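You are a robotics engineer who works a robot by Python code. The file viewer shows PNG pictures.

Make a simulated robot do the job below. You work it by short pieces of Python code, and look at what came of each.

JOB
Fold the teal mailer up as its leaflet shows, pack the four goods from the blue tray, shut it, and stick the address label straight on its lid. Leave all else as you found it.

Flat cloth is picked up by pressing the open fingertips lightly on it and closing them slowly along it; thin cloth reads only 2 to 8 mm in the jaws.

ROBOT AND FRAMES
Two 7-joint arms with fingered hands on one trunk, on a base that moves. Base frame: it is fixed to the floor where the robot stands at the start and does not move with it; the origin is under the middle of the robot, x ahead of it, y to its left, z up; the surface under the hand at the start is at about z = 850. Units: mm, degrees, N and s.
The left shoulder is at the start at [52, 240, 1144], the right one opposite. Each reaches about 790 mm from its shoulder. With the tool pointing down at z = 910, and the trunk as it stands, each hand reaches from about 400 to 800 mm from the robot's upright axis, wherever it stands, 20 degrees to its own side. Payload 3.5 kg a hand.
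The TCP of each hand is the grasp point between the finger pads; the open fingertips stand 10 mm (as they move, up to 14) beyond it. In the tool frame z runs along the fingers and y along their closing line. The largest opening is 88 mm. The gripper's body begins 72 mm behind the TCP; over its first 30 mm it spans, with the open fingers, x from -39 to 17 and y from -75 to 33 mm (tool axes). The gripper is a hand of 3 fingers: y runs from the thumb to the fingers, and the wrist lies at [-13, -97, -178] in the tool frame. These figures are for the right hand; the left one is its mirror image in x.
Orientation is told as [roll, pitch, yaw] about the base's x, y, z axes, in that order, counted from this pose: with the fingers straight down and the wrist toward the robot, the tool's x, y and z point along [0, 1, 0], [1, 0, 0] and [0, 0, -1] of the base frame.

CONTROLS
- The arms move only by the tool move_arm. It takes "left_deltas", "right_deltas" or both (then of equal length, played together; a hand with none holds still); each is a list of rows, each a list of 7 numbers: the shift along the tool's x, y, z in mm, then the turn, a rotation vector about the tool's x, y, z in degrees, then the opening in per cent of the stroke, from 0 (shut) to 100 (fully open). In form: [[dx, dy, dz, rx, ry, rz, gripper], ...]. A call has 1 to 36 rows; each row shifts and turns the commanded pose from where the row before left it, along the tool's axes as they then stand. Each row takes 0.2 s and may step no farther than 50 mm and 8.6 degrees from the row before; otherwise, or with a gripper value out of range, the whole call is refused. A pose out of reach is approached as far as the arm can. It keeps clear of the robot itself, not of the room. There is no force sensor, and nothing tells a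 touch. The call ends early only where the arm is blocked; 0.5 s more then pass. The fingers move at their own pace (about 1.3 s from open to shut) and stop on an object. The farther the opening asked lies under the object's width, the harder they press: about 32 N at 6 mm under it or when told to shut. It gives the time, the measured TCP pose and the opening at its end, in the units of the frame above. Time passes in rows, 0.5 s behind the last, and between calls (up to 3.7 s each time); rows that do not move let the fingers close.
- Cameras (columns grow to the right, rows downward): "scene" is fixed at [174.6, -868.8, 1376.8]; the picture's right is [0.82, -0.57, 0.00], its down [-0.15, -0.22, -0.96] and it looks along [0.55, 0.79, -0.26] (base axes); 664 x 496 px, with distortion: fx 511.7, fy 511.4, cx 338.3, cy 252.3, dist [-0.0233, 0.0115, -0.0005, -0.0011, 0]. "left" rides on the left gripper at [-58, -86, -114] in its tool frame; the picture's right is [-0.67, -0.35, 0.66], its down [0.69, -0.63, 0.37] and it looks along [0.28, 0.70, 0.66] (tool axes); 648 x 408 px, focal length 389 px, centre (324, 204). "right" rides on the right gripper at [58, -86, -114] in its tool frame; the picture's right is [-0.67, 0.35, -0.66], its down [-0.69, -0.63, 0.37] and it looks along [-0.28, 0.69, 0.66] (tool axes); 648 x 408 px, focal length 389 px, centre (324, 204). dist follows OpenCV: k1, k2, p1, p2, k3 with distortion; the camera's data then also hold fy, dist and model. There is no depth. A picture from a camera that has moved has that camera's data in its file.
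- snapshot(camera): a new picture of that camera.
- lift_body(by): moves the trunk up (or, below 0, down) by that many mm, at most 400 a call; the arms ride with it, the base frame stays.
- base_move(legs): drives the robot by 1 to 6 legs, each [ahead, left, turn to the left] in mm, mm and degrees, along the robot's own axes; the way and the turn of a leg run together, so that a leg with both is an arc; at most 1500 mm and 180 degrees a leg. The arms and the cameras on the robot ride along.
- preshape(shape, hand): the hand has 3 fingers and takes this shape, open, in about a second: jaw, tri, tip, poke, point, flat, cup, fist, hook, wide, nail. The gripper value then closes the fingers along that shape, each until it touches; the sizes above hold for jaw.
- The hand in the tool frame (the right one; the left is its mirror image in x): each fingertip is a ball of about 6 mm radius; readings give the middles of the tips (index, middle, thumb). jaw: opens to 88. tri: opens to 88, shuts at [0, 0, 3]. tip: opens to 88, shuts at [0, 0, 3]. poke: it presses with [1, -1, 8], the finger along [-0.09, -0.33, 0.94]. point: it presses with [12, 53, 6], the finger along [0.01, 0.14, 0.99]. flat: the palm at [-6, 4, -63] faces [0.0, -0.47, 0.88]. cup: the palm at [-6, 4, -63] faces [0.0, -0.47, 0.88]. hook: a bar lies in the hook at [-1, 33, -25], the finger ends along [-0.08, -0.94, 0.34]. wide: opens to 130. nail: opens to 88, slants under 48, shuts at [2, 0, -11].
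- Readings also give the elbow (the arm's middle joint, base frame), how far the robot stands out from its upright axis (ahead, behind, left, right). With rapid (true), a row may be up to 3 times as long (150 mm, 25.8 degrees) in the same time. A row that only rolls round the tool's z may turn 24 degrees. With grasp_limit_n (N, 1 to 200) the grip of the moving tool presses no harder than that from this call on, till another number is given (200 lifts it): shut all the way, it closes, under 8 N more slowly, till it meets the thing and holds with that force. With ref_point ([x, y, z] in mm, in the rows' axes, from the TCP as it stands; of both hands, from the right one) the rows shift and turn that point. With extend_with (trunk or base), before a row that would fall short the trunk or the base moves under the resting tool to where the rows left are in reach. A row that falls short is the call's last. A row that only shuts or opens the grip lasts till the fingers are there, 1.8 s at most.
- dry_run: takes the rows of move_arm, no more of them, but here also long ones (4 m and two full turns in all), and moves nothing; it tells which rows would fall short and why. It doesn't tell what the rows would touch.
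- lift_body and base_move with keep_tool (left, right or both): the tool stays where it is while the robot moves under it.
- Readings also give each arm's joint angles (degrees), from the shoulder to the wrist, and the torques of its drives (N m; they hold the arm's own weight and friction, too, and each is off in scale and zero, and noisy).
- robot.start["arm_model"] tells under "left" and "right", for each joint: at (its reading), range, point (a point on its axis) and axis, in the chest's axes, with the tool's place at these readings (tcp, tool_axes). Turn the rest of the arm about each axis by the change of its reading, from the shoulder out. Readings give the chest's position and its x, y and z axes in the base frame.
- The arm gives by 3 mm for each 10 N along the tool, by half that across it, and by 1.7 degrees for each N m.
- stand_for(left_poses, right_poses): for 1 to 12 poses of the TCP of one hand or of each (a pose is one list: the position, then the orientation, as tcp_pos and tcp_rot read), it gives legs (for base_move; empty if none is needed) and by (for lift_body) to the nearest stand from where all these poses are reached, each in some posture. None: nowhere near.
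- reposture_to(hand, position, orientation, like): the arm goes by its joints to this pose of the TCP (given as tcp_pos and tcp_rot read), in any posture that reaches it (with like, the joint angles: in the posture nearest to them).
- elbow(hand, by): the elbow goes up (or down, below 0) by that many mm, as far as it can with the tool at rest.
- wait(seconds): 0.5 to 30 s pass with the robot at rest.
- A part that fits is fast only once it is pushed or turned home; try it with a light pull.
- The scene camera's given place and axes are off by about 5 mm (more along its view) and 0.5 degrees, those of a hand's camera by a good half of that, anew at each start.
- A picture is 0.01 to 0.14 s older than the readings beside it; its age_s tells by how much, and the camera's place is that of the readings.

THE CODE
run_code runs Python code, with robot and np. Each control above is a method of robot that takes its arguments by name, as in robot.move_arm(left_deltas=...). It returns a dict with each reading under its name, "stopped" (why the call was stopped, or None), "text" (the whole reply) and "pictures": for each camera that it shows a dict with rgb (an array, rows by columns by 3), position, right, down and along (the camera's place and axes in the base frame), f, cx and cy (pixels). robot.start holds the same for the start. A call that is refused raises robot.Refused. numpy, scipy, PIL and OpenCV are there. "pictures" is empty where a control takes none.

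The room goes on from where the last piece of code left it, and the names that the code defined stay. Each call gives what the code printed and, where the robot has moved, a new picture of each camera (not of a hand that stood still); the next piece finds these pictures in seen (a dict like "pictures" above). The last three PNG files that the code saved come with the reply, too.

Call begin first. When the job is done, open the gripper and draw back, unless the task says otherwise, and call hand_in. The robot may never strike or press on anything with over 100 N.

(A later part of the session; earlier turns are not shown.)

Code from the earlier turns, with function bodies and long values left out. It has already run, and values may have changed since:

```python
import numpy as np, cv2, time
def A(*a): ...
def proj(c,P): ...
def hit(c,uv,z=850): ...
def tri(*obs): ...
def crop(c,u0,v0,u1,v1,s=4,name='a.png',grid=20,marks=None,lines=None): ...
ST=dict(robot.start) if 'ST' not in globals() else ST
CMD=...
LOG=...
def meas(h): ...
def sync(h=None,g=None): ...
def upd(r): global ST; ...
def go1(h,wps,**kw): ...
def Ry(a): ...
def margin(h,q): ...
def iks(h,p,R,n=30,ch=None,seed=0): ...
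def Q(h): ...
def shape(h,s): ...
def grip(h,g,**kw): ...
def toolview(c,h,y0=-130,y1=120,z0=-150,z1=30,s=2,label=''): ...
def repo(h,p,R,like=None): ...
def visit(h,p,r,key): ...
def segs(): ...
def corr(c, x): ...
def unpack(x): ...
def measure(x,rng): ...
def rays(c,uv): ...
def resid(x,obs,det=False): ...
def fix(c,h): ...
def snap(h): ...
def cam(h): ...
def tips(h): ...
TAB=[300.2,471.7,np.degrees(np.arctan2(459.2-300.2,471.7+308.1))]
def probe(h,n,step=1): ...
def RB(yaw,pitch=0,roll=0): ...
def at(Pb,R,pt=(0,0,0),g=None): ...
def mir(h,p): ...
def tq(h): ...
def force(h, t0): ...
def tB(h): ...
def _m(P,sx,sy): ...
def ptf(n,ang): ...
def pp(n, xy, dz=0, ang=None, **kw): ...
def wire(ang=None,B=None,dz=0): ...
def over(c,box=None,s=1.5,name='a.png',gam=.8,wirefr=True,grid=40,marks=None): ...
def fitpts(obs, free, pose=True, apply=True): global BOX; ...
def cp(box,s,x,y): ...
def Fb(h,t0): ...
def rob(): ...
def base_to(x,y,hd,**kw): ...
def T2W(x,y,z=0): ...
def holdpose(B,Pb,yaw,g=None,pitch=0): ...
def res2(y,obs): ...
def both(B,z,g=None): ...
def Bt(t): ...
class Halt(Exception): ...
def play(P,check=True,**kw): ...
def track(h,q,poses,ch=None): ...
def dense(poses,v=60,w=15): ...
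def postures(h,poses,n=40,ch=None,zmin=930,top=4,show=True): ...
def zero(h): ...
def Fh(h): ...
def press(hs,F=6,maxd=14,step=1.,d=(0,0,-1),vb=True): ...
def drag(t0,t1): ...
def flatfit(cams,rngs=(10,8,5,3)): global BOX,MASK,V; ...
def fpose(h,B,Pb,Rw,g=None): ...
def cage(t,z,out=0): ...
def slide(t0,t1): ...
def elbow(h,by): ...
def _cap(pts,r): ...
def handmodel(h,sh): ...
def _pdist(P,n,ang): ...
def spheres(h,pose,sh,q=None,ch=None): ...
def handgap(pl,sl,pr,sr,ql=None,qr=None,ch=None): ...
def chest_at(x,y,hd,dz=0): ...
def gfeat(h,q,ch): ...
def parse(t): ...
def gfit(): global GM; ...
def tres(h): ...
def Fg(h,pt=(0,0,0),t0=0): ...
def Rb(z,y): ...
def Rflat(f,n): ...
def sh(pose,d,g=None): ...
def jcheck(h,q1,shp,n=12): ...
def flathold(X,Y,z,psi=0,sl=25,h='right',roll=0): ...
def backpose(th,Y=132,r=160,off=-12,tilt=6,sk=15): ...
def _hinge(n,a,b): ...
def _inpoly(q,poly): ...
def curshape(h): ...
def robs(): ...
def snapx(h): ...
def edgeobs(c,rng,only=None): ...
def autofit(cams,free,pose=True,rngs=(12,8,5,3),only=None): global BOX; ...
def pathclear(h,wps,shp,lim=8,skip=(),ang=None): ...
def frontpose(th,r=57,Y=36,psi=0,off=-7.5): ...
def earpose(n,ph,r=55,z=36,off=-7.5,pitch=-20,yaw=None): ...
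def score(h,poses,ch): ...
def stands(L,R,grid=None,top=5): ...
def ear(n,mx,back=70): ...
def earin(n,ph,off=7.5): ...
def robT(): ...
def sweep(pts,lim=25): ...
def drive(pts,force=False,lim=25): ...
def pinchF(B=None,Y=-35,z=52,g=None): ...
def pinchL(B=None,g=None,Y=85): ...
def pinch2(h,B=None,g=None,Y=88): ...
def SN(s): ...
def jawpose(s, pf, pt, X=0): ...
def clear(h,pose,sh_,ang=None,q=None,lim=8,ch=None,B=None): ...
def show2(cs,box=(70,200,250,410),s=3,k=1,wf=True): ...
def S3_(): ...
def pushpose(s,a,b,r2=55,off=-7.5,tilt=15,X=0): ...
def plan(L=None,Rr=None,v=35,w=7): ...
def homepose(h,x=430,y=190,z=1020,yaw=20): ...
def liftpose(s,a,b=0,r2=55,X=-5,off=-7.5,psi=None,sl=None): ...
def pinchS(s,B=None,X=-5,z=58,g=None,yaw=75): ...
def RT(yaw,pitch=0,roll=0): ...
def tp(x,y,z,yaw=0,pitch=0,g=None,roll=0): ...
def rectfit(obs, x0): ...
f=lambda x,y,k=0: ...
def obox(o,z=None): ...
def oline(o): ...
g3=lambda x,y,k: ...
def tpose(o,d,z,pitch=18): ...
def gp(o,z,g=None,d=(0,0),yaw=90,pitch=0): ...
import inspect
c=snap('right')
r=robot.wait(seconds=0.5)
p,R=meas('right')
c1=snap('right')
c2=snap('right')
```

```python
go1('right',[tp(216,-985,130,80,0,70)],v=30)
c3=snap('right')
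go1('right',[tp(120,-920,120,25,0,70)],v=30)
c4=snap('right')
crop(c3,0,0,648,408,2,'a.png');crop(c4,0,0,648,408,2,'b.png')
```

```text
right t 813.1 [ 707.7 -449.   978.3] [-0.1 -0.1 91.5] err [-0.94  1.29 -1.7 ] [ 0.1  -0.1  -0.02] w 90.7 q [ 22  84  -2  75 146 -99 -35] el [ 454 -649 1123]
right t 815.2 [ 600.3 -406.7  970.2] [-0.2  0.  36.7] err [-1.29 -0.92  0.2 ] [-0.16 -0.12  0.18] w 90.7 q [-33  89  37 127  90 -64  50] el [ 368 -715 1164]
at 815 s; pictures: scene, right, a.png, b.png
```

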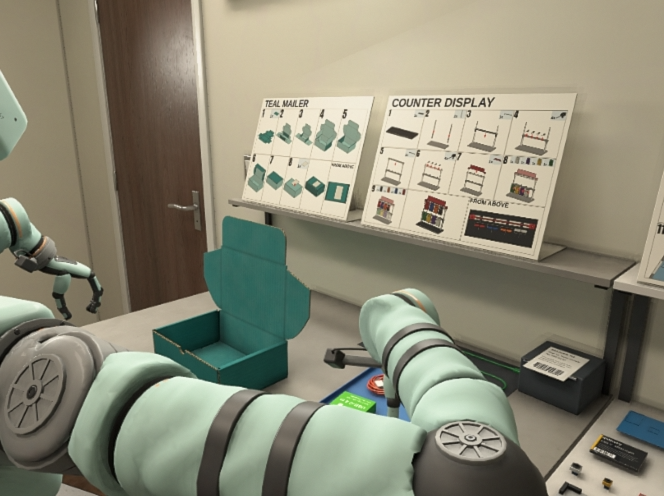

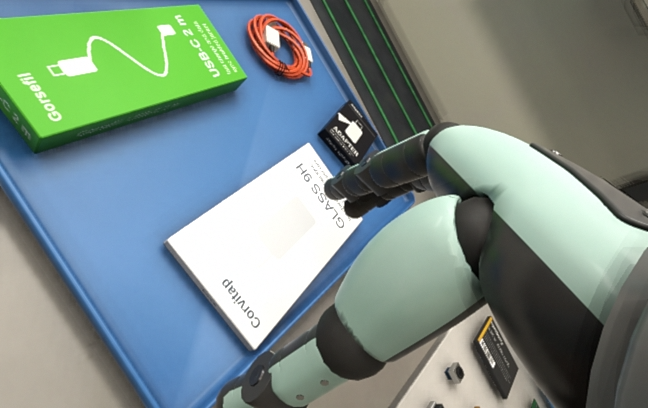

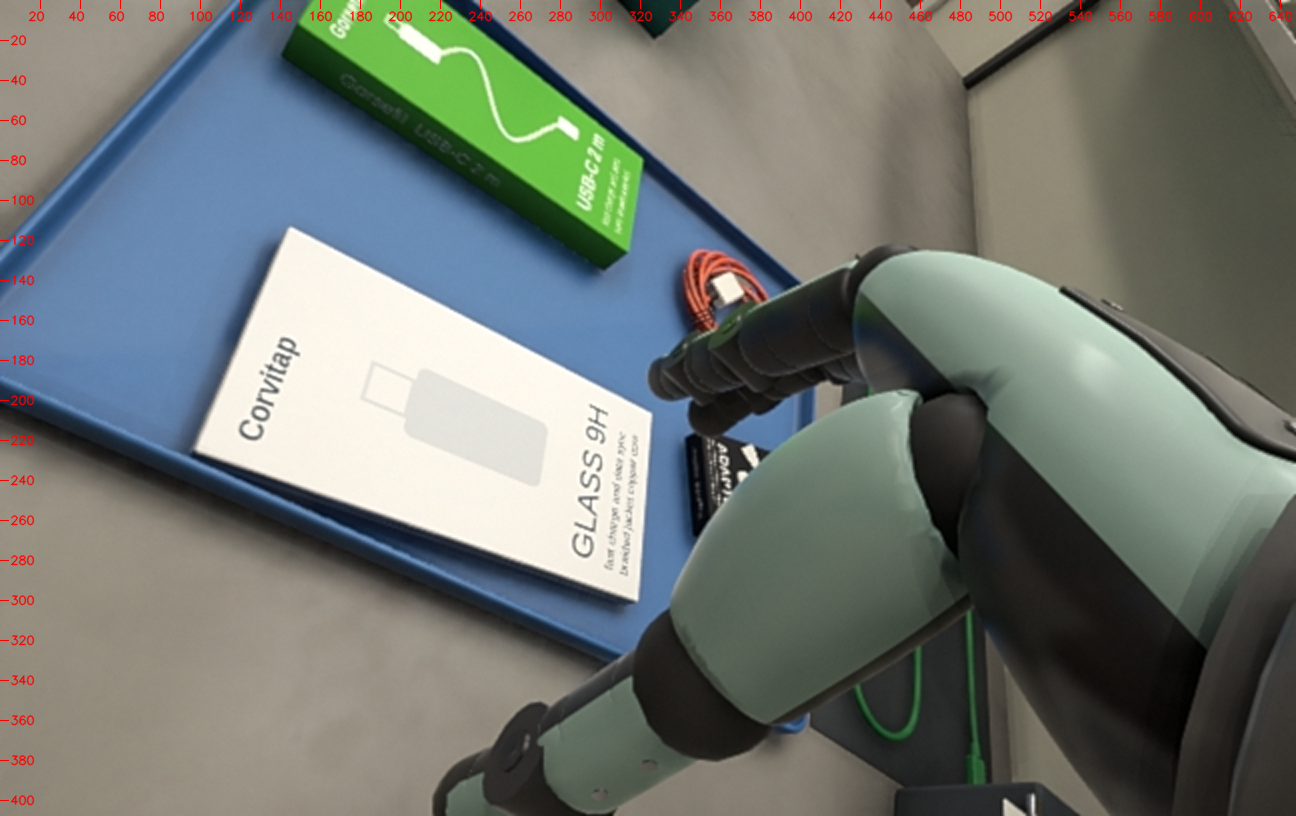

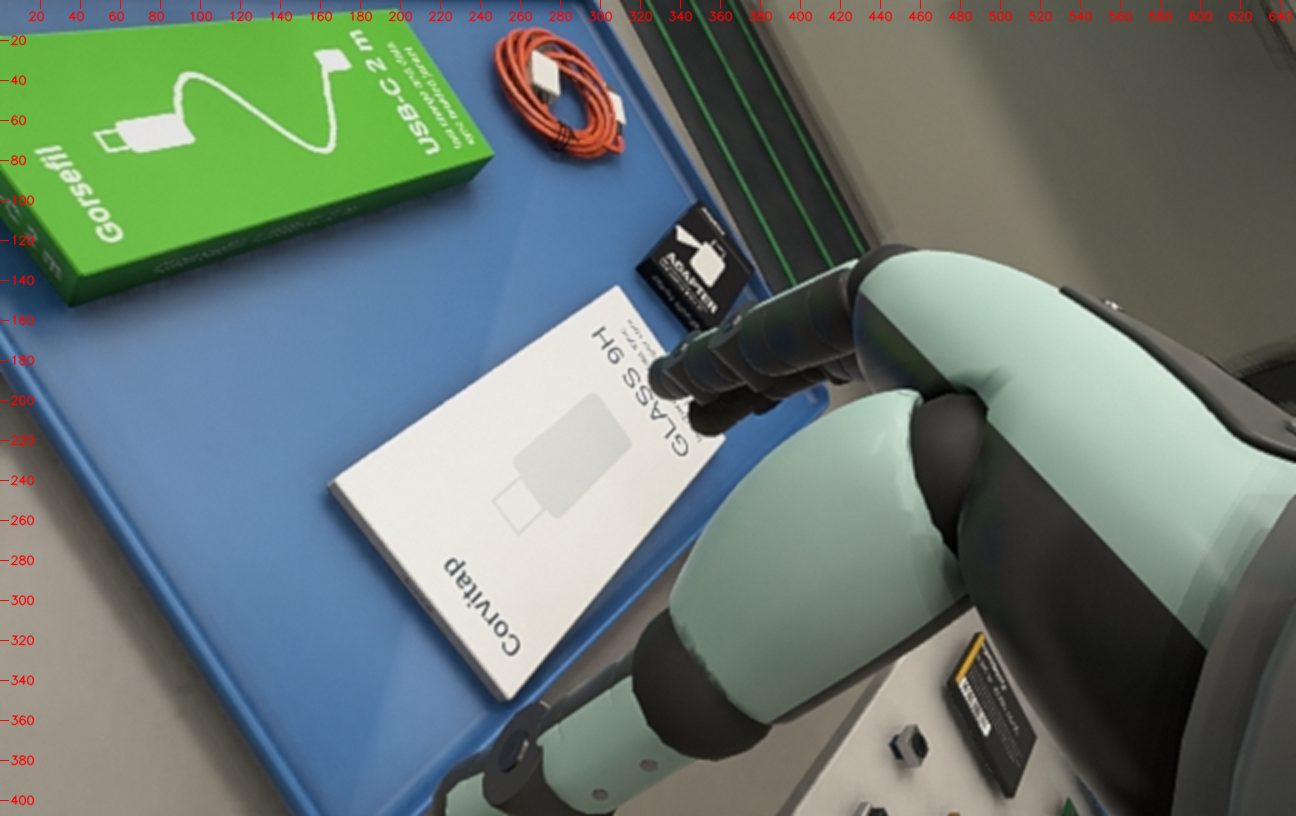

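```python
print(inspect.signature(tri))
crop(c3,85,100,205,240,6,'a.png',grid=10); crop(c4,150,220,290,365,6,'b.png',grid=10); crop(c3,270,190,350,320,6,'c.png',grid=10)
def W2T(P):
    a=np.radians(TAB[2]); d=np.array(P[:2])-np.array(TAB[:2])
    return A(np.cos(a)*d[0]+np.sin(a)*d[1],-np.sin(a)*d[0]+np.cos(a)*d[1],P[2]-850)
print(T2W(A(216,-892,11)) if True else '')
```

```text
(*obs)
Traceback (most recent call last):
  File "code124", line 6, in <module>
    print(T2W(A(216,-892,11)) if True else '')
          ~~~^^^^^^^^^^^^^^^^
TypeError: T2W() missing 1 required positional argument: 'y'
at 815 s; pictures: a.png, b.png, c.png
```

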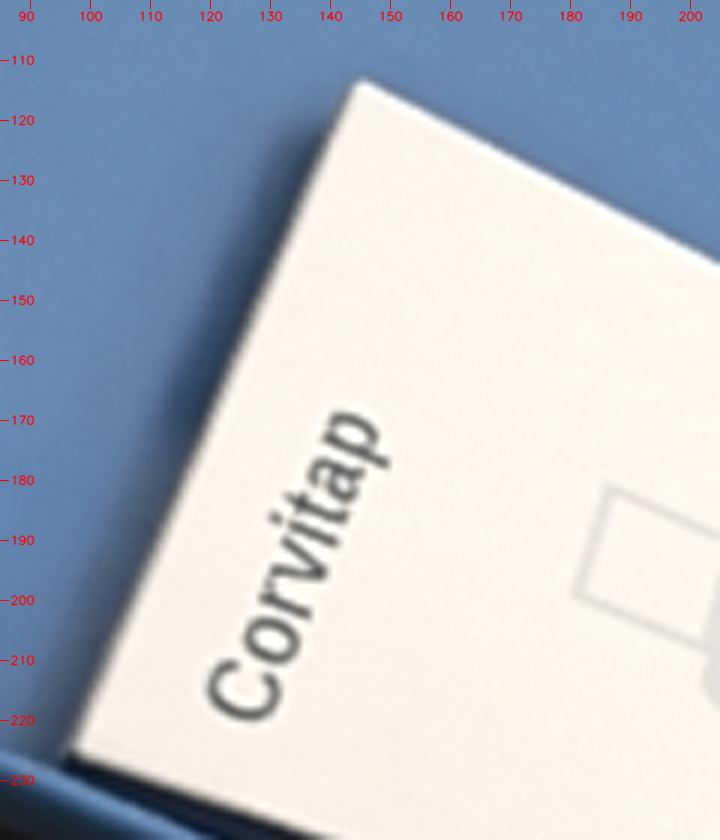

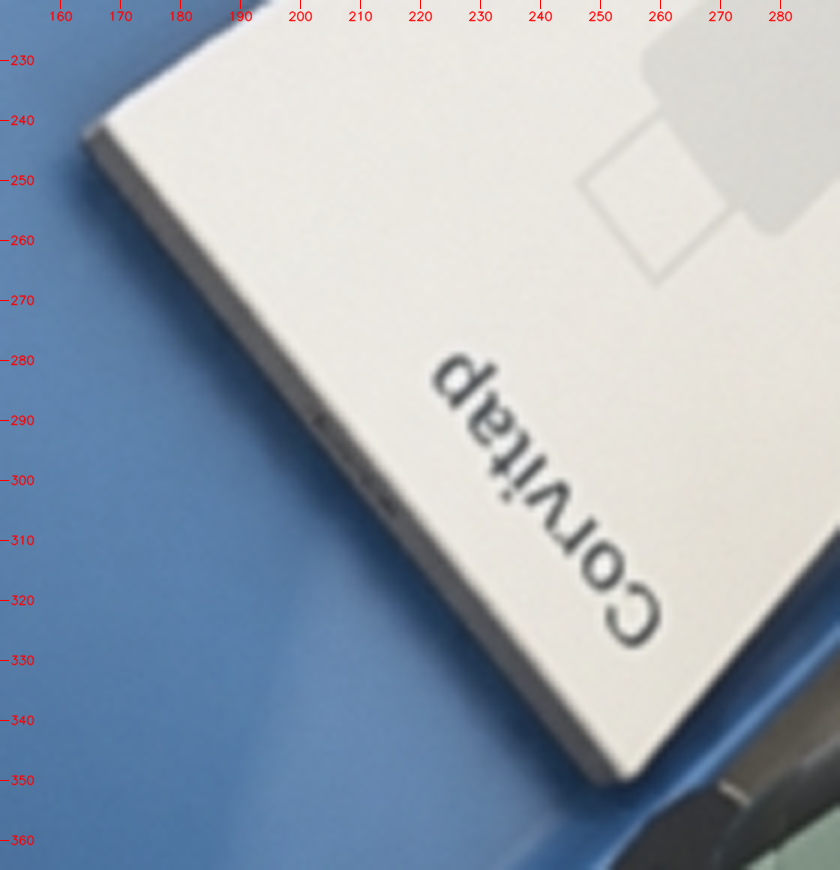

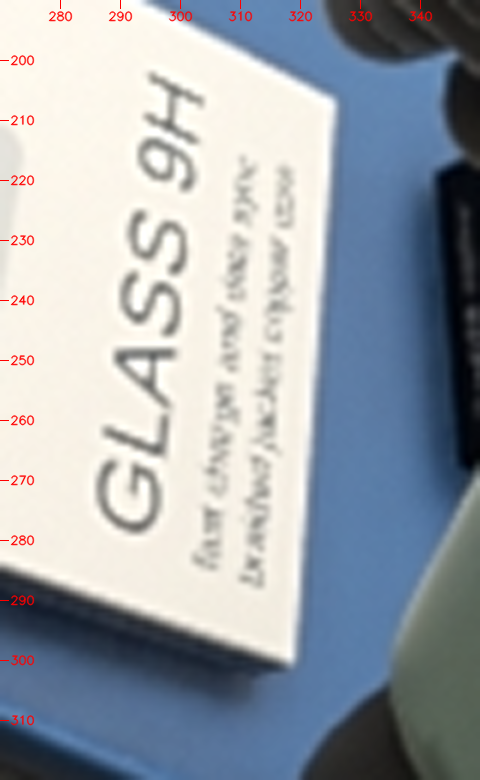

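```python
def t3(*obs):
    r=tri(*obs)
    return r
r=t3((c3,(144.7,112.5)),(c4,(167,239.5)),(c2,(37,250.5)),(c1,(133,158.5))); print(r)
def tt(*obs):
    r=tri(*obs); P=r[0] if isinstance(r,tuple) else r
    return W2T(P), (r[1:] if isinstance(r,tuple) else '')
print('FL',tt((c3,(144.7,112.5)),(c4,(167,239.5)),(c2,(37,250.5)),(c1,(133,158.5))))
print('FR',tt((c3,(96.5,225)),(c4,(254.7,350))))
print('BL',tt((c3,(326,206)),(c4,(309,142.5))))
for z in (9,11,13): print(z,'BR',W2T(hit(c3,(319,301),850+z)), 'FR',W2T(hit(c3,(96.5,225),850+z)),W2T(hit(c4,(254.7,350),850+z)))
# thickness
FLw=tri((c3,(144.7,112.5)),(c4,(167,239.5)),(c2,(37,250.5)),(c1,(133,158.5))); FLw=FLw[0] if isinstance(FLw,tuple) else FLw
for t in (0,4,5,6,7,8): print(t,proj(c4,FLw-A(0,0,t)))
```

```text
(array([ 599.89, -357.49,  860.82]), [array([0.1, 1.1]), array([ 0.1, -0.9]), array([0.1, 0.2]), array([-0.8, -1.4])])
FL (array([ 127.98, -872.35,   10.82]), ([array([0.1, 1.1]), array([ 0.1, -0.9]), array([0.1, 0.2]), array([-0.8, -1.4])],))
FR (array([ 146.7 , -957.11,   10.48]), ([array([-0.1,  0. ]), array([ 0. , -0.1])],))
BL (array([ 287.02, -836.76,   11.42]), ([array([-0.4,  0.1]), array([ 0.2, -0.4])],))
9 BR [ 307.97 -920.58    9.  ] FR [ 146.75 -956.43    9.  ] [ 147.53 -957.48    9.  ]
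11 BR [ 306.57 -921.76   11.  ] FR [ 146.73 -957.31   11.  ] [ 146.36 -957.02   11.  ]
13 BR [ 305.17 -922.94   13.  ] FR [ 146.72 -958.18   13.  ] [ 145.19 -956.55   13.  ]
0 [167.07 238.58]
4 [164.49 240.63]
5 [163.85 241.14]
6 [163.22 241.64]
7 [162.59 242.14]
8 [161.97 242.64]
at 815 s; pictures: none, as the robot has not moved
```

```python
print(len(LOG), type(LOG[-1]))
def brief(l):
    if isinstance(l,dict):
        return {k:l[k] for k in l if k in('time','right_tcp_pos','right_width','right_fingertips','right_tcp_rot')}
    return l
for l in LOG[-32:]:
    s=str(brief(l)); print(s[:330])
```

```text
[10.99, 4.72, 4.38, 0.09, -0.28, 0.04, 0.03]
left_elbow
time: 791.5
left_tcp_pos: [282.1, 121.9, 1021.0]
left_tcp_rot: [0.0, 0.1, 15.6]
left_width: 32.0
left_shape: jaw
left_fingertips: [[-4.9, 22.1, 3.2], [10.2, 21.2, 3.2], [0.7, -22.5, 1.7]]
left_joint angles: [46.6, 58.4, -15.3, 135.9, 102.6, -120.6, 85.4]
left_joint torques: [11.09, 4.91, 4.42, 0.17, -0.27, 0.06, 0.02]
left_elbow
time: 792.2
left_tcp_pos: [282.2, 121.9, 1021.1]
left_tcp_rot: [0.1, 0.1, 15.6]
left_width: 32.0
left_shape: jaw
left_fingertips: [[-4.9, 22.1, 3.2], [10.2, 21.2, 3.2], [0.7, -22.5, 1.7]]
left_joint angles: [46.6, 58.4, -15.3, 135.9, 102.6, -120.6, 85.4]
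left_joint torques: [11.08, 5.0, 4.41, 0.14, -0.24, 0.04, 0.06]
left_elbow:
time: 792.7
left_tcp_pos: [282.1, 121.9, 1021.1]
left_tcp_rot: [0.1, 0.1, 15.6]
left_width: 32.0
left_shape: jaw
left_fingertips: [[-4.9, 22.1, 3.2], [10.2, 21.2, 3.2], [0.7, -22.5, 1.7]]
left_joint angles: [46.6, 58.4, -15.3, 135.9, 102.6, -120.6, 85.4]
left_joint torques: [11.1, 4.9, 4.46, 0.1, -0.27, 0.05, 0.02]
left_elbow: [
time: 793.0
left_tcp_pos: [282.0, 122.1, 1021.1]
left_tcp_rot: [0.0, 0.1, 15.6]
left_width: 32.0
left_shape: jaw
left_fingertips: [[-4.9, 22.1, 3.2], [10.2, 21.2, 3.2], [0.7, -22.5, 1.7]]
left_joint angles: [46.6, 58.4, -15.3, 135.9, 102.6, -120.6, 85.4]
left_joint torques: [10.88, 4.51, 4.48, 0.05, -0.28, 0.05, 0.04]
left_elbow
time: 793.5
left_tcp_pos: [280.8, 121.0, 1020.8]
left_tcp_rot: [0.0, 0.1, 15.6]
left_width: 32.0
left_shape: jaw
left_fingertips: [[-4.9, 22.1, 3.2], [10.2, 21.2, 3.2], [0.7, -22.5, 1.7]]
left_joint angles: [46.6, 58.4, -15.3, 135.9, 102.6, -120.6, 85.3]
left_joint torques: [10.85, 4.51, 4.4, -0.18, -0.33, 0.05, 0.02]
left_elbow
time: 795.2
left_tcp_pos: [281.1, 120.7, 1020.8]
left_tcp_rot: [0.0, 0.1, 15.6]
left_width: 32.0
left_shape: jaw
left_fingertips: [[-4.9, 22.1, 3.2], [10.2, 21.2, 3.2], [0.7, -22.5, 1.7]]
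left_joint angles: [46.6, 58.4, -15.3, 135.9, 102.6, -120.6, 85.3]
left_joint torques: [11.18, 5.19, 4.5, 0.31, -0.28, 0.03, 0.03]
left_elbow:
time: 796.2
left_tcp_pos: [280.9, 120.0, 1020.5]
left_tcp_rot: [0.0, 0.1, 15.6]
left_width: 32.0
left_shape: jaw
left_fingertips: [[-4.9, 22.1, 3.2], [10.2, 21.2, 3.2], [0.7, -22.5, 1.7]]
left_joint angles: [46.6, 58.4, -15.3, 135.9, 102.7, -120.6, 85.4]
left_joint torques: [10.93, 4.92, 4.48, 0.39, -0.27, 0.05, 0.05]
left_elbow
time: 797.9
left_tcp_pos: [280.8, 119.7, 1020.5]
left_tcp_rot: [0.1, 0.1, 15.6]
left_width: 32.0
left_shape: jaw
left_fingertips: [[-4.9, 22.1, 3.2], [10.2, 21.2, 3.2], [0.7, -22.5, 1.7]]
left_joint angles: [46.6, 58.4, -15.3, 135.9, 102.6, -120.6, 85.4]
left_joint torques: [11.07, 4.96, 4.46, 0.03, -0.27, 0.03, 0.04]
left_elbow
time: 799.3
left_tcp_pos: [280.9, 119.8, 1020.5]
left_tcp_rot: [0.1, 0.1, 15.6]
left_width: 32.0
left_shape: jaw
left_fingertips: [[-4.9, 22.1, 3.2], [10.2, 21.2, 3.2], [0.7, -22.5, 1.7]]
left_joint angles: [46.6, 58.5, -15.3, 136.0, 102.7, -120.6, 85.4]
left_joint torques: [10.74, 5.1, 4.38, 0.33, -0.3, 0.06, 0.05]
left_elbow: 
time: 801.1
left_tcp_pos: [280.9, 119.8, 1020.5]
left_tcp_rot: [0.1, 0.1, 15.6]
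left_width: 32.0
left_shape: jaw
left_fingertips: [[-4.9, 22.1, 3.2], [10.2, 21.2, 3.2], [0.7, -22.5, 1.7]]
left_joint angles: [46.6, 58.5, -15.3, 135.9, 102.7, -120.6, 85.4]
left_joint torques: [11.17, 4.97, 4.47, 0.12, -0.3, 0.05, 0.03]
left_elbow:
time: 801.7
left_tcp_pos: [280.9, 119.9, 1020.4]
left_tcp_rot: [0.0, 0.1, 15.6]
left_width: 32.0
left_shape: jaw
left_fingertips: [[-4.9, 22.1, 3.2], [10.2, 21.2, 3.2], [0.7, -22.5, 1.7]]
left_joint angles: [46.6, 58.5, -15.3, 135.9, 102.6, -120.6, 85.4]
left_joint torques: [11.1, 4.98, 4.43, 0.38, -0.21, 0.05, 0.04]
left_elbow:
time: 802.1
left_tcp_pos: [280.8, 119.9, 1020.4]
left_tcp_rot: [0.1, 0.1, 15.6]
left_width: 32.0
left_shape: jaw
left_fingertips: [[-4.9, 22.1, 3.2], [10.2, 21.2, 3.2], [0.7, -22.5, 1.7]]
left_joint angles: [46.6, 58.5, -15.3, 135.9, 102.6, -120.6, 85.4]
left_joint torques: [11.22, 4.83, 4.38, 0.06, -0.27, 0.05, 0.04]
left_elbow
time: 802.6
left_tcp_pos: [280.8, 119.9, 1020.4]
left_tcp_rot: [0.1, 0.1, 15.6]
left_width: 32.0
left_shape: jaw
left_fingertips: [[-4.9, 22.1, 3.2], [10.2, 21.2, 3.2], [0.7, -22.5, 1.7]]
left_joint angles: [46.6, 58.5, -15.3, 135.9, 102.6, -120.6, 85.4]
left_joint torques: [11.11, 4.88, 4.47, 0.11, -0.28, 0.05, 0.04]
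left_elbow
time: 803.0
left_tcp_pos: [280.8, 119.8, 1020.5]
left_tcp_rot: [0.1, 0.1, 15.6]
left_width: 32.0
left_shape: jaw
left_fingertips: [[-4.9, 22.1, 3.2], [10.2, 21.2, 3.2], [0.7, -22.5, 1.7]]
left_joint angles: [46.6, 58.5, -15.3, 135.9, 102.7, -120.6, 85.4]
left_joint torques: [11.2, 5.02, 4.41, 0.24, -0.27, 0.04, 0.04]
left_elbow:
time: 803.6
left_tcp_pos: [280.9, 119.9, 1020.4]
left_tcp_rot: [0.0, 0.1, 15.6]
left_width: 32.0
left_shape: jaw
left_fingertips: [[-4.9, 22.1, 3.2], [10.2, 21.2, 3.2], [0.7, -22.5, 1.7]]
left_joint angles: [46.6, 58.5, -15.3, 135.9, 102.6, -120.6, 85.4]
left_joint torques: [11.09, 4.85, 4.52, 0.24, -0.23, 0.05, 0.03]
left_elbow
time: 804.2
left_tcp_pos: [280.6, 120.0, 1020.4]
left_tcp_rot: [0.0, 0.1, 15.6]
left_width: 32.0
left_shape: jaw
left_fingertips: [[-4.9, 22.1, 3.2], [10.2, 21.2, 3.2], [0.7, -22.5, 1.7]]
left_joint angles: [46.6, 58.4, -15.3, 135.9, 102.6, -120.6, 85.4]
left_joint torques: [11.05, 4.62, 4.44, 0.14, -0.28, 0.05, 0.04]
left_elbow
time: 804.8
left_tcp_pos: [280.5, 119.9, 1020.5]
left_tcp_rot: [0.0, 0.1, 15.6]
left_width: 32.0
left_shape: jaw
left_fingertips: [[-4.9, 22.1, 3.2], [10.2, 21.2, 3.2], [0.7, -22.5, 1.7]]
left_joint angles: [46.6, 58.4, -15.3, 135.9, 102.6, -120.6, 85.4]
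left_joint torques: [10.78, 4.58, 4.4, -0.15, -0.32, 0.05, 0.02]
left_elbow
time: 805.2
left_tcp_pos: [280.8, 120.0, 1020.3]
left_tcp_rot: [0.0, 0.1, 15.6]
left_width: 32.0
left_shape: jaw
left_fingertips: [[-4.9, 22.1, 3.2], [10.2, 21.2, 3.2], [0.7, -22.5, 1.7]]
left_joint angles: [46.6, 58.4, -15.3, 135.9, 102.6, -120.6, 85.4]
left_joint torques: [11.56, 5.24, 4.48, 0.4, -0.22, 0.05, 0.04]
left_elbow:
time: 806.3
left_tcp_pos: [280.4, 120.1, 1020.4]
left_tcp_rot: [0.0, 0.1, 15.6]
left_width: 32.0
left_shape: jaw
left_fingertips: [[-4.9, 22.1, 3.2], [10.2, 21.2, 3.2], [0.7, -22.5, 1.7]]
left_joint angles: [46.6, 58.4, -15.3, 135.9, 102.6, -120.6, 85.3]
left_joint torques: [11.09, 5.05, 4.48, 0.32, -0.26, 0.06, 0.03]
left_elbow
time: 808.5
left_tcp_pos: [281.0, 121.1, 1019.7]
left_tcp_rot: [0.1, 0.1, 15.6]
left_width: 32.0
left_shape: jaw
left_fingertips: [[-4.9, 22.1, 3.2], [10.2, 21.2, 3.2], [0.7, -22.5, 1.7]]
left_joint angles: [46.6, 58.5, -15.3, 135.9, 102.7, -120.6, 85.4]
left_joint torques: [11.02, 4.73, 4.44, 0.21, -0.28, 0.06, 0.03]
left_elbow
time: 810.6
left_tcp_pos: [280.9, 121.1, 1019.6]
left_tcp_rot: [0.0, 0.1, 15.6]
left_width: 32.0
left_shape: jaw
left_fingertips: [[-4.9, 22.1, 3.2], [10.2, 21.2, 3.2], [0.7, -22.5, 1.7]]
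left_joint angles: [46.6, 58.4, -15.3, 135.9, 102.6, -120.6, 85.4]
left_joint torques: [11.15, 4.64, 4.5, 0.12, -0.23, 0.05, 0.05]
left_elbow:
time: 811.7
left_tcp_pos: [281.1, 121.1, 1019.6]
left_tcp_rot: [0.0, 0.1, 15.6]
left_width: 32.0
left_shape: jaw
left_fingertips: [[-4.9, 22.1, 3.2], [10.2, 21.2, 3.2], [0.7, -22.5, 1.7]]
left_joint angles: [46.6, 58.4, -15.3, 135.9, 102.6, -120.6, 85.4]
left_joint torques: [11.27, 5.2, 4.49, 0.39, -0.25, 0.06, 0.05]
left_elbow:
time: 813.1
left_tcp_pos: [281.1, 120.6, 1019.8]
left_tcp_rot: [0.1, 0.1, 15.6]
left_width: 32.0
left_shape: jaw
left_fingertips: [[-4.9, 22.1, 3.2], [10.2, 21.2, 3.2], [0.7, -22.5, 1.7]]
left_joint angles: [46.6, 58.4, -15.3, 135.8, 102.6, -120.6, 85.3]
left_joint torques: [11.72, 4.56, 4.31, -0.21, -0.33, 0.04, 0.02]
left_elbo
time: 815.2
left_tcp_pos: [281.1, 121.1, 1019.7]
left_tcp_rot: [0.0, 0.1, 15.6]
left_width: 32.0
left_shape: jaw
left_fingertips: [[-4.9, 22.1, 3.2], [10.2, 21.2, 3.2], [0.7, -22.5, 1.7]]
left_joint angles: [46.6, 58.3, -15.3, 135.7, 102.6, -120.6, 85.2]
left_joint torques: [10.73, 4.73, 4.56, 0.48, -0.26, 0.04, 0.03]
left_elbow
at 815 s; pictures: none, as the robot has not moved
```

```python
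def lg(n=24,h='right'):
    for l in LOG[-n:]:
        d=dict(x.split(': ',1) for x in l.split('\n') if ': ' in x)
        print(d['time'],d[h+'_tcp_pos'],d[h+'_tcp_rot'],d[h+'_width'],d[h+'_fingertips'])
lg(26)
# tray rim from c3
for uv in [(0,191),(96,226),(200,277),(305,326)]: print(W2T(hit(c3,uv,865)))
print('outer');
for uv in [(0,198),(96,243),(200,289),(300,333)]: print(W2T(hit(c3,uv,862)))
```

```text
790.7 [686.0, -325.6, 889.7] [0.3, -19.9, 103.1] 95.6 [[3.7, 53.9, -0.1], [-9.3, 56.3, 1.3], [0.6, -54.6, -1.2]]
791.0 [685.9, -325.6, 890.0] [0.2, -19.9, 103.1] 95.6 [[3.7, 53.9, -0.1], [-9.3, 56.3, 1.3], [0.6, -54.6, -1.2]]
791.5 [685.4, -326.9, 886.7] [0.2, -19.9, 103.1] 95.6 [[3.7, 53.9, -0.1], [-9.3, 56.3, 1.3], [0.6, -54.6, -1.2]]
792.2 [687.6, -326.5, 887.6] [0.2, -19.9, 103.1] 95.6 [[3.7, 53.9, -0.1], [-9.3, 56.3, 1.3], [0.6, -54.6, -1.2]]
792.7 [687.4, -326.4, 886.1] [0.2, -19.9, 103.1] 95.6 [[3.7, 53.9, -0.1], [-9.3, 56.3, 1.3], [0.6, -54.6, -1.2]]
793.0 [687.2, -326.5, 886.0] [0.2, -19.8, 103.1] 95.6 [[3.7, 53.9, -0.1], [-9.3, 56.3, 1.3], [0.6, -54.6, -1.2]]
793.5 [685.9, -325.2, 886.8] [-0.2, -19.8, 103.7] 94.9 [[3.7, 53.9, -0.1], [-9.3, 56.3, 1.3], [0.1, -55.8, -1.5]]
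795.2 [679.0, -312.1, 885.3] [-0.1, -19.7, 103.6] 97.0 [[3.7, 53.9, -0.1], [-9.3, 56.3, 1.3], [0.0, -54.3, -1.5]]
796.2 [679.1, -312.1, 898.1] [-0.1, -20.1, 103.7] 95.0 [[3.7, 53.9, -0.1], [-9.3, 56.3, 1.3], [0.2, -55.0, -0.5]]
797.9 [708.0, -401.0, 959.2] [-0.1, 0.0, 113.4] 95.0 [[3.7, 53.9, -0.1], [-9.3, 56.3, 1.3], [0.2, -55.0, -0.5]]
799.3 [690.3, -360.7, 890.4] [0.1, -1.6, 115.4] 95.0 [[3.7, 53.9, -0.1], [-9.3, 56.3, 1.3], [0.2, -55.0, -0.5]]
801.1 [691.5, -358.7, 866.9] [0.1, -1.8, 115.1] 95.2 [[3.7, 53.9, -0.1], [-9.3, 56.3, 1.3], [0.2, -55.0, -0.5]]
801.7 [691.2, -357.8, 863.9] [0.1, -1.8, 115.0] 95.2 [[3.7, 53.9, -0.1], [-9.3, 56.3, 1.3], [0.2, -55.0, -0.5]]
802.1 [690.6, -357.7, 863.9] [0.1, -1.8, 115.0] 95.2 [[3.7, 53.9, -0.1], [-9.3, 56.3, 1.3], [0.2, -55.0, -0.5]]
802.6 [690.0, -358.5, 862.7] [0.1, -1.8, 115.0] 95.2 [[3.7, 53.9, -0.1], [-9.3, 56.3, 1.3], [0.2, -55.0, -0.5]]
803.0 [688.4, -358.2, 861.6] [0.1, -1.8, 115.0] 95.2 [[3.7, 53.9, -0.1], [-9.3, 56.3, 1.3], [0.2, -55.0, -0.5]]
803.6 [690.3, -357.2, 859.2] [0.1, -1.8, 115.0] 95.2 [[3.7, 53.9, -0.1], [-9.3, 56.3, 1.3], [0.2, -55.0, -0.5]]
804.2 [689.8, -357.4, 859.3] [0.1, -1.7, 115.0] 94.2 [[3.7, 53.9, -0.1], [-9.3, 56.3, 1.3], [-0.1, -56.1, -1.0]]
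804.8 [689.3, -358.7, 858.8] [0.1, -1.7, 114.8] 97.0 [[3.7, 53.9, -0.1], [-9.7, 56.2, 0.4], [0.1, -56.2, -1.5]]
805.2 [689.7, -359.0, 859.3] [0.0, -1.6, 114.8] 96.1 [[3.7, 53.9, -0.1], [-9.3, 54.5, -0.2], [0.7, -55.6, -2.3]]
806.3 [689.5, -358.9, 861.6] [-0.1, -1.6, 114.8] 88.2 [[5.2, 45.1, 3.7], [-8.7, 49.8, 3.5], [0.5, -51.5, 1.4]]
808.5 [691.7, -358.0, 879.6] [0.1, -1.6, 114.9] 81.4 [[5.2, 45.1, 3.7], [-9.1, 47.2, 2.6], [0.7, -49.7, 0.6]]
810.6 [689.9, -359.3, 938.3] [0.0, -1.6, 114.9] 89.5 [[5.0, 48.5, 3.3], [-8.8, 50.1, 3.3], [0.4, -50.6, 0.8]]
811.7 [685.3, -337.9, 1018.0] [-0.1, 0.0, 101.6] 90.0 [[5.7, 48.1, 1.5], [-8.8, 50.1, 3.3], [0.0, -52.1, -0.2]]
813.1 [707.7, -449.0, 978.3] [-0.1, -0.1, 91.5] 90.7 [[5.1, 50.1, 1.8], [-8.8, 50.1, 3.3], [0.0, -52.1, -0.2]]
815.2 [600.3, -406.7, 970.2] [-0.2, 0.0, 36.7] 90.7 [[5.1, 50.1, 1.8], [-8.7, 51.7, 1.6], [0.0, -52.1, -0.2]]
[ 103.   -968.25   15.  ]
[ 146.81 -959.69   15.  ]
[ 211.77 -955.2    15.  ]
[ 297.39 -947.61   15.  ]
outer
[ 104.63 -970.12   12.  ]
[ 152.07 -966.75   12.  ]
[ 216.07 -960.62   12.  ]
[ 296.83 -952.73   12.  ]
at 815 s; pictures: none, as the robot has not moved
```

```python
grip('right',66)
r=robot.wait(seconds=0.5); upd(r); print(r['right_width'],r['right_fingertips'])
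c=snap('right'); p,R=meas('right')
ft=np.array(r['right_fingertips'])
print([proj(c,p+R@f) for f in ft])
lines=[]
marks=[]
for y in (-60,-50,-40,-30):
    for z in (0,-10,-20,-30,-40):
        marks.append(p+R@A(0,y,z))
import cv2
from PIL import Image
def drawgrid(c,box,s,xt,ys,zs,name,p,R):
    u0,v0,u1,v1=box
    im=cv2.resize(np.ascontiguousarray(c['rgb'][v0:v1,u0:u1]),None,fx=s,fy=s,interpolation=cv2.INTER_CUBIC)
    im=np.clip(255*(im/255.)**0.6,0,255).astype(np.uint8)
    f=lambda y,z:tuple(int(round(a)) for a in (np.array(proj(c,p+R@A(xt,y,z)))-[u0,v0]+0.5)*s)
    for y in ys:
        cv2.line(im,f(y,zs[0]),f(y,zs[-1]),(255,255,0),1); cv2.putText(im,'y%d'%y,f(y,zs[0]),0,0.5,(255,0,0),1)
    for z in zs:
        cv2.line(im,f(ys[0],z),f(ys[-1],z),(0,255,255),1); cv2.putText(im,'z%d'%z,f(ys[-1],z),0,0.5,(255,0,0),1)
    Image.fromarray(im).save(name)
drawgrid(c,(180,260,400,408),5,0,[-60,-50,-40,-30],[10,0,-10,-20,-30,-40,-50],'a.png',p,R)
drawgrid(c,(300,110,480,240),6,5,[60,50,40,30],[10,0,-10,-20,-30,-40,-50,-60],'b.png',p,R)
```

```text
81.0 [[5.2, 46.6, 3.5], [-9.4, 49.0, 2.9], [-0.2, -49.9, 1.0]]
[array([335.65, 191.69]), array([358.26, 209.1 ]), array([246.83, 399.26])]
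at 817 s; pictures: scene, right, a.png, b.png
```

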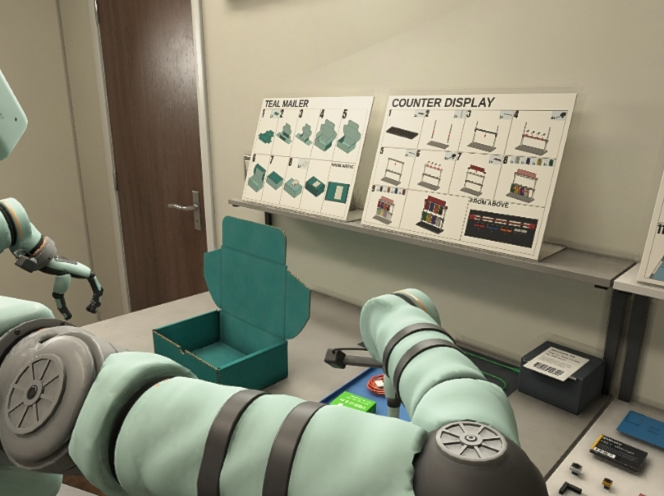

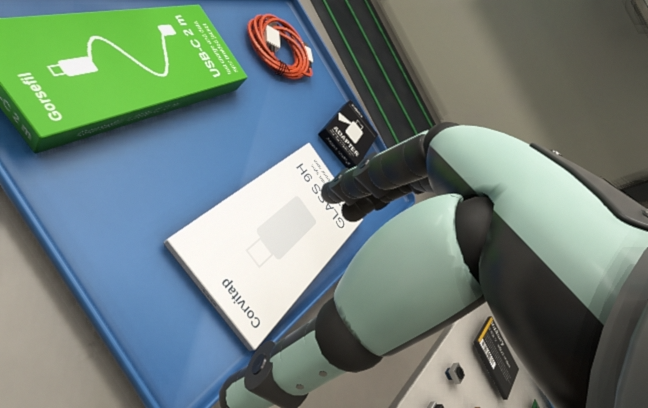

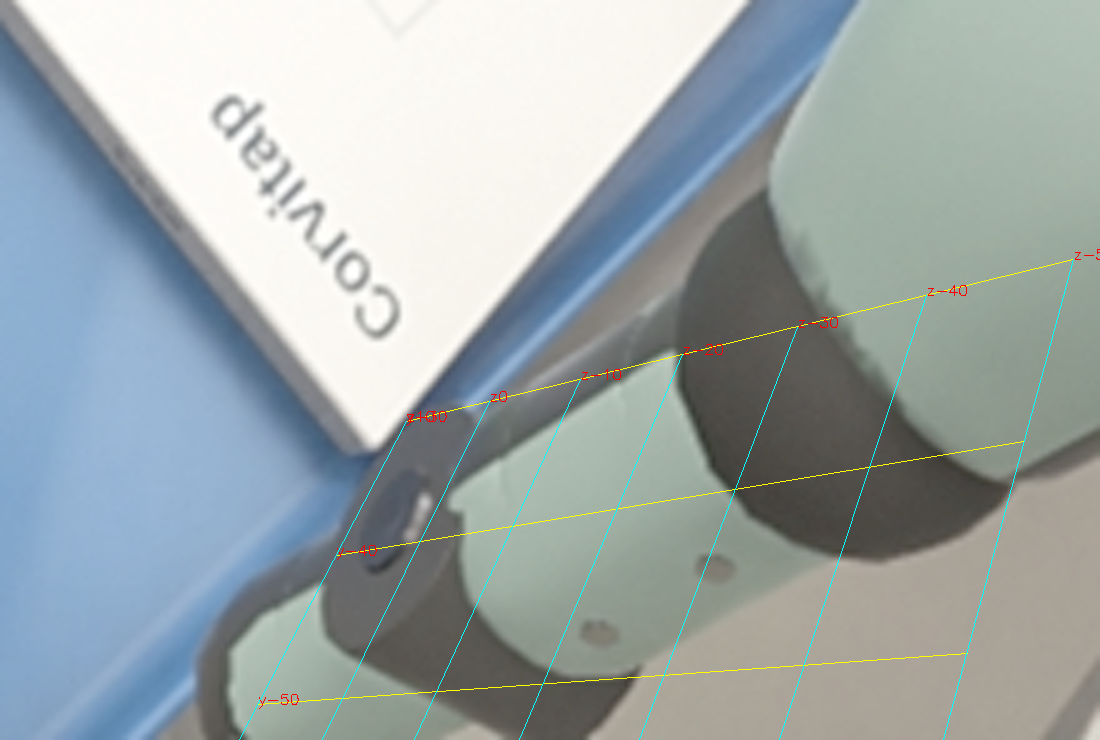

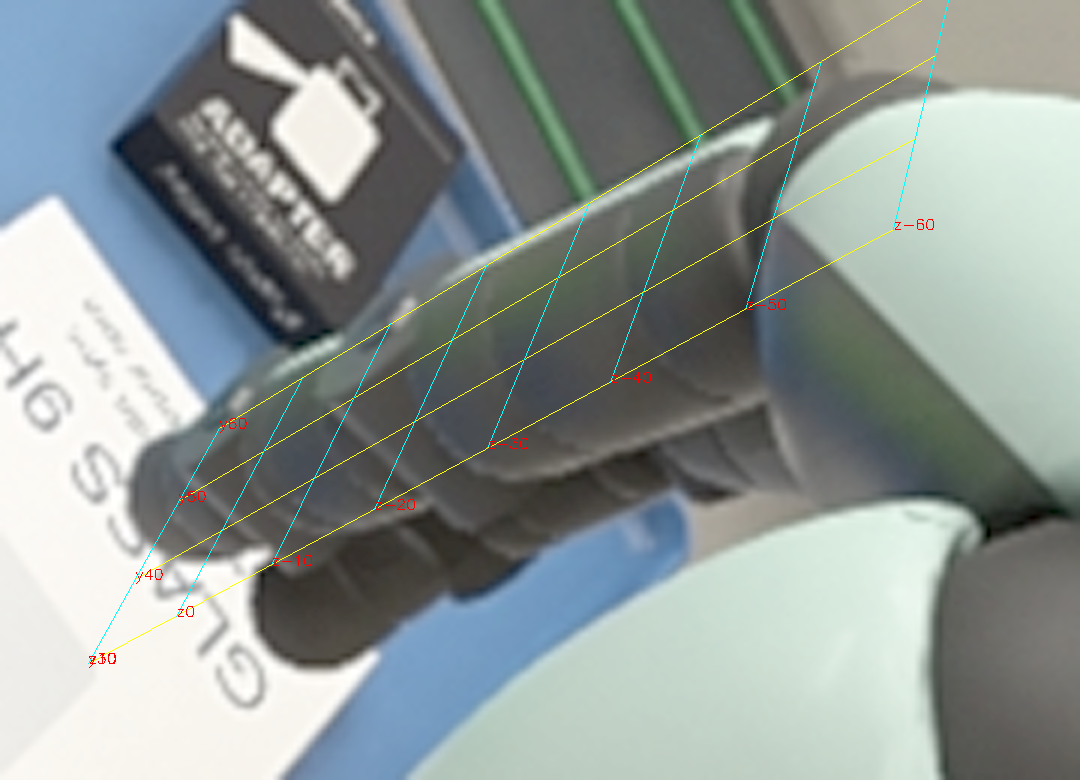

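```python
gFL=tt((c2,(130.5,76)),(c1,(246,30)))
gFR=tt((c2,(76,130)),(c4,(39,138)),(c1,(192,57)))
gBR=tt((c2,(263,252)),(c3,(313.5,126)),(c4,(246.5,77.5)),(c1,(351,232)))
gBL=tt((c2,(286,194)),(c3,(321.5,78)),(c4,(198,5)))
for g in (gFL,gFR,gBR,gBL): print(g)
print('trayFL',tt((c2,(132,52)),(c1,(247,16))))
for uv in [(150,62),(250,157),(360,246)]: print('left rim',W2T(hit(c2,uv,865)))
print('coil',W2T(hit(c4,(279,46),862)))
crop(c4,235,0,400,180,5,'a.png',grid=10)
crop(c2,60,40,370,320,3,'b.png',grid=10)
```

```text
(array([  75.21, -736.47,   22.06]), ([array([0.4, 0.2]), array([-0.4, -0.3])],))
(array([  86.81, -802.45,   21.64]), ([array([-0.2,  0.3]), array([ 0.3, -1.8]), array([-1.3, -0.1])],))
(array([ 242.61, -774.3 ,   21.51]), ([array([0.3, 0.5]), array([-0.1,  0.3]), array([ 0.3, -0.9]), array([-1.1, -0.7])],))
(array([ 229.29, -710.82,   24.1 ]), ([array([ 0. , -0.8]), array([-0.9,  0.9]), array([ 1. , -0.9])],))
trayFL (array([  56.1 , -706.92,   10.29]), ([array([0.4, 0.2]), array([-0.3, -0.2])],))
left rim [  70.91 -705.19   15.  ]
left rim [ 183.9 -701.8   15. ]
left rim [ 332.36 -680.86   15.  ]
coil [ 312.81 -737.09   12.  ]
at 817 s; pictures: a.png, b.png
```

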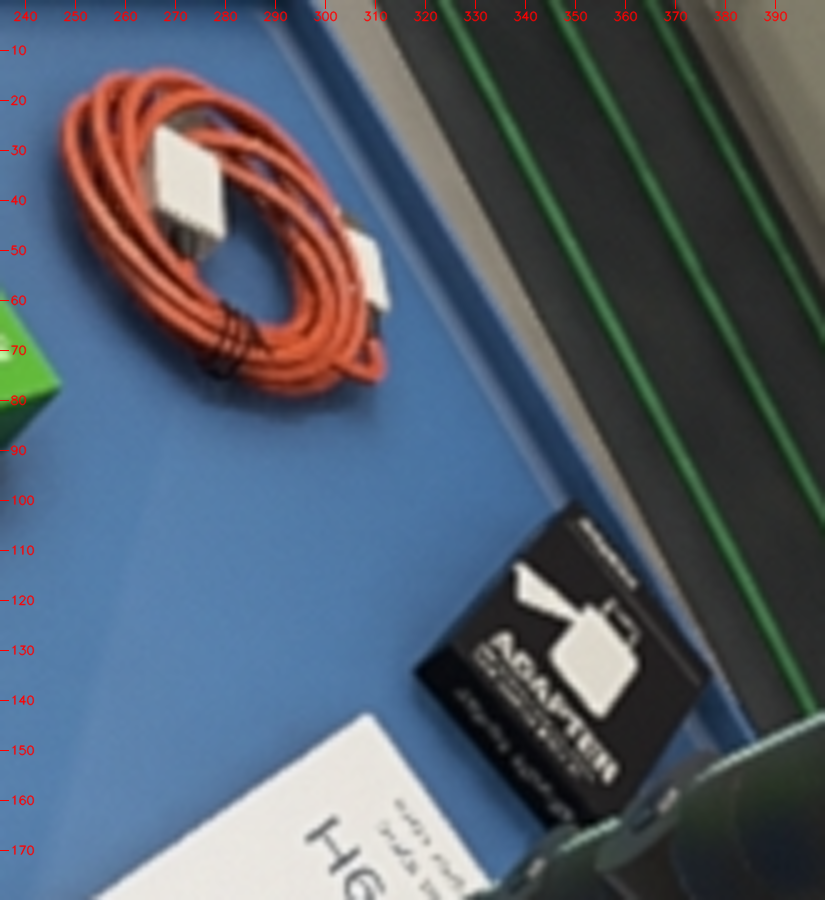

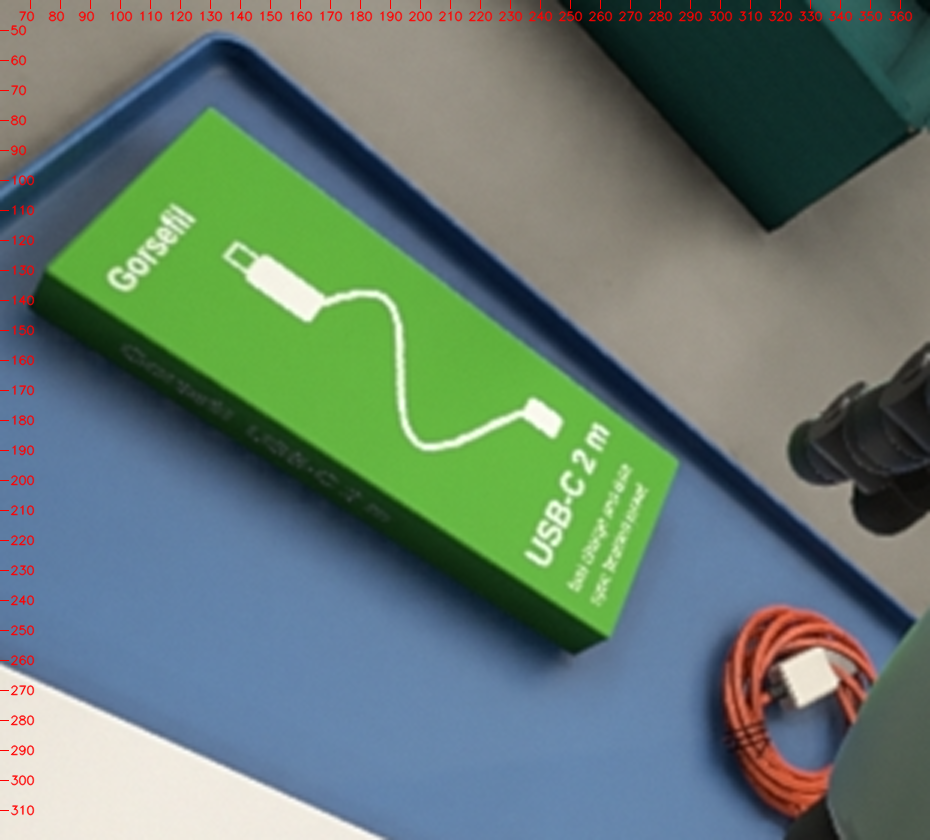

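```python
GRN=A(158.5,-756,10,158,66,22); WHT=A(217,-897,12.5,163,87,11)
def tipsT(h):
    return np.array([W2T(t) for t in tips(h)])
def objpt(o,a,b,z):
    t=np.radians(o[2]); return A(o[0]+a*np.cos(t)-b*np.sin(t),o[1]+a*np.sin(t)+b*np.cos(t),z)
def inobj(o,P):
    t=np.radians(o[2]); d=np.array(P)[...,:2]-o[:2]
    return np.stack([d[...,0]*np.cos(t)+d[...,1]*np.sin(t),-d[...,0]*np.sin(t)+d[...,1]*np.cos(t),np.array(P)[...,2]],-1)
print(gp(WHT,60,80,(55,5),90,-2)[0], T2W(*objpt(WHT,55,5,60)) )
go1('right',[gp(WHT,110,80,(30,5),90,-2),gp(WHT,45,80,(55,5),90,-2)],v=30)
print(inobj(WHT,tipsT('right')), ST['right_fingertips'] if 'right_fingertips' in ST else ST.keys())
```

```text
[ 740.23 -336.9   910.  ] [ 740.23 -336.9   910.  ]
right t 820.1 [ 738.  -337.3  892.5] [ -0.2  -2.1 114.2] err [-2.23 -0.4  -2.5 ] [ 0.17 -0.14  0.17] w 101.3 q [  53   62  -27   49  142 -111  -53] el [ 520 -520 1072]
[[ 48.03  59.39  44.56]
 [ 61.92  63.21  45.45]
 [ 54.07 -52.39  42.68]] [[4.6, 53.9, -0.1], [-9.3, 57.7, -0.8], [-1.1, -57.9, -2.3]]
at 820 s; pictures: scene, right
```

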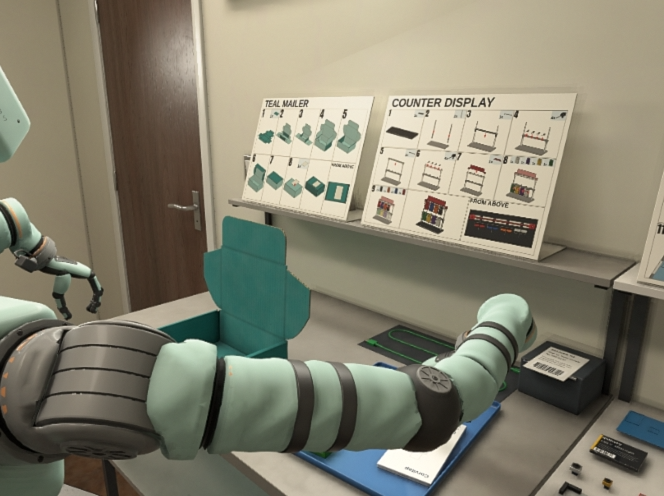

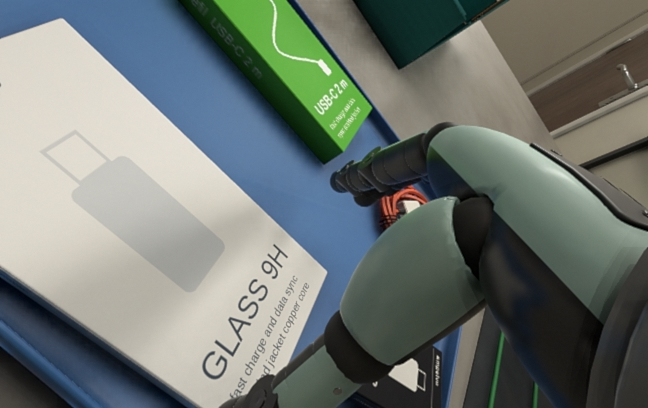

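```python
def dobj(o,a,b,z):
    t=np.radians(o[2]+TAB[2]); return A(a*np.cos(t)-b*np.sin(t),a*np.sin(t)+b*np.cos(t),z)
def rel(h,d,g=None,v=10,quiet=True,**kw):
    go1(h,[[CMD[h][0]+d,None,g]],v=v,quiet=quiet,**kw)
rel('right',dobj(WHT,0,-2,-20),v=10)
print(inobj(WHT,tipsT('right')))
t=inobj(WHT,tipsT('right'))[2]
rel('right',dobj(WHT,0,-54.3-t[1],11.8-t[2]),v=5)
t=inobj(WHT,tipsT('right')); print(t, ST['right_fingertips'])
```

```text
[[ 48.89  57.11  25.5 ]
 [ 62.47  59.78  27.35]
 [ 54.62 -55.82  24.58]]
[[ 47.66  58.49  14.77]
 [ 62.15  62.01  15.55]
 [ 54.3  -53.59  12.78]] [[5.2, 54.2, -0.2], [-9.3, 57.7, -0.8], [-1.1, -57.9, -2.3]]
at 822 s; pictures: scene, right
```

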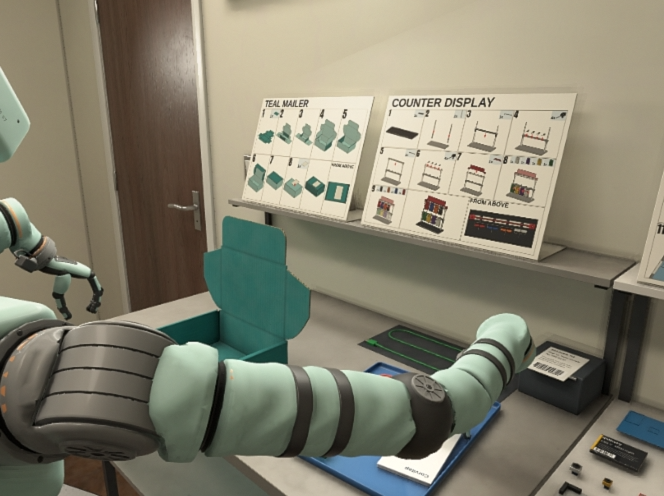

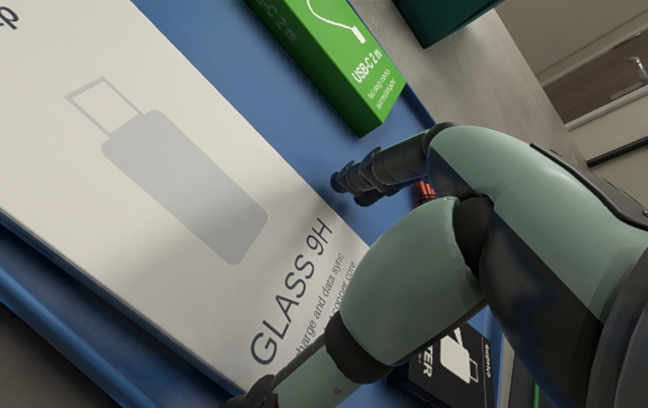

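```python
rel('right',dobj(WHT,0,4,-1.2),v=4)
rel('right',dobj(WHT,0,17,0),v=4)
print(inobj(WHT,tipsT('right')), ST['right_fingertips'])
rel('right',dobj(WHT,0,-4,8),v=8)
go1('right',[[CMD['right'][0]+A(0,0,50),None,None],tp(216,-975,120,85,0,80)],v=30)
c5=snap('right'); crop(c5,0,0,648,408,2,'a.png')
```

```text
[[ 48.95  81.92  12.01]
 [ 63.44  84.32  13.25]
 [ 54.89 -31.66  12.57]] [[5.2, 55.3, 0.3], [-9.3, 57.7, -0.8], [-0.4, -58.2, -4.2]]
right t 826.6 [ 704.2 -441.8  970.2] [-0.2  0.4 96.5] err [-2.44 -1.31  0.2 ] [-0.37 -0.24 -0.02] w 101.3 q [ 27  88 -14  74 150 -95 -42] el [ 460 -641 1138]
at 827 s; pictures: scene, right, a.png
```

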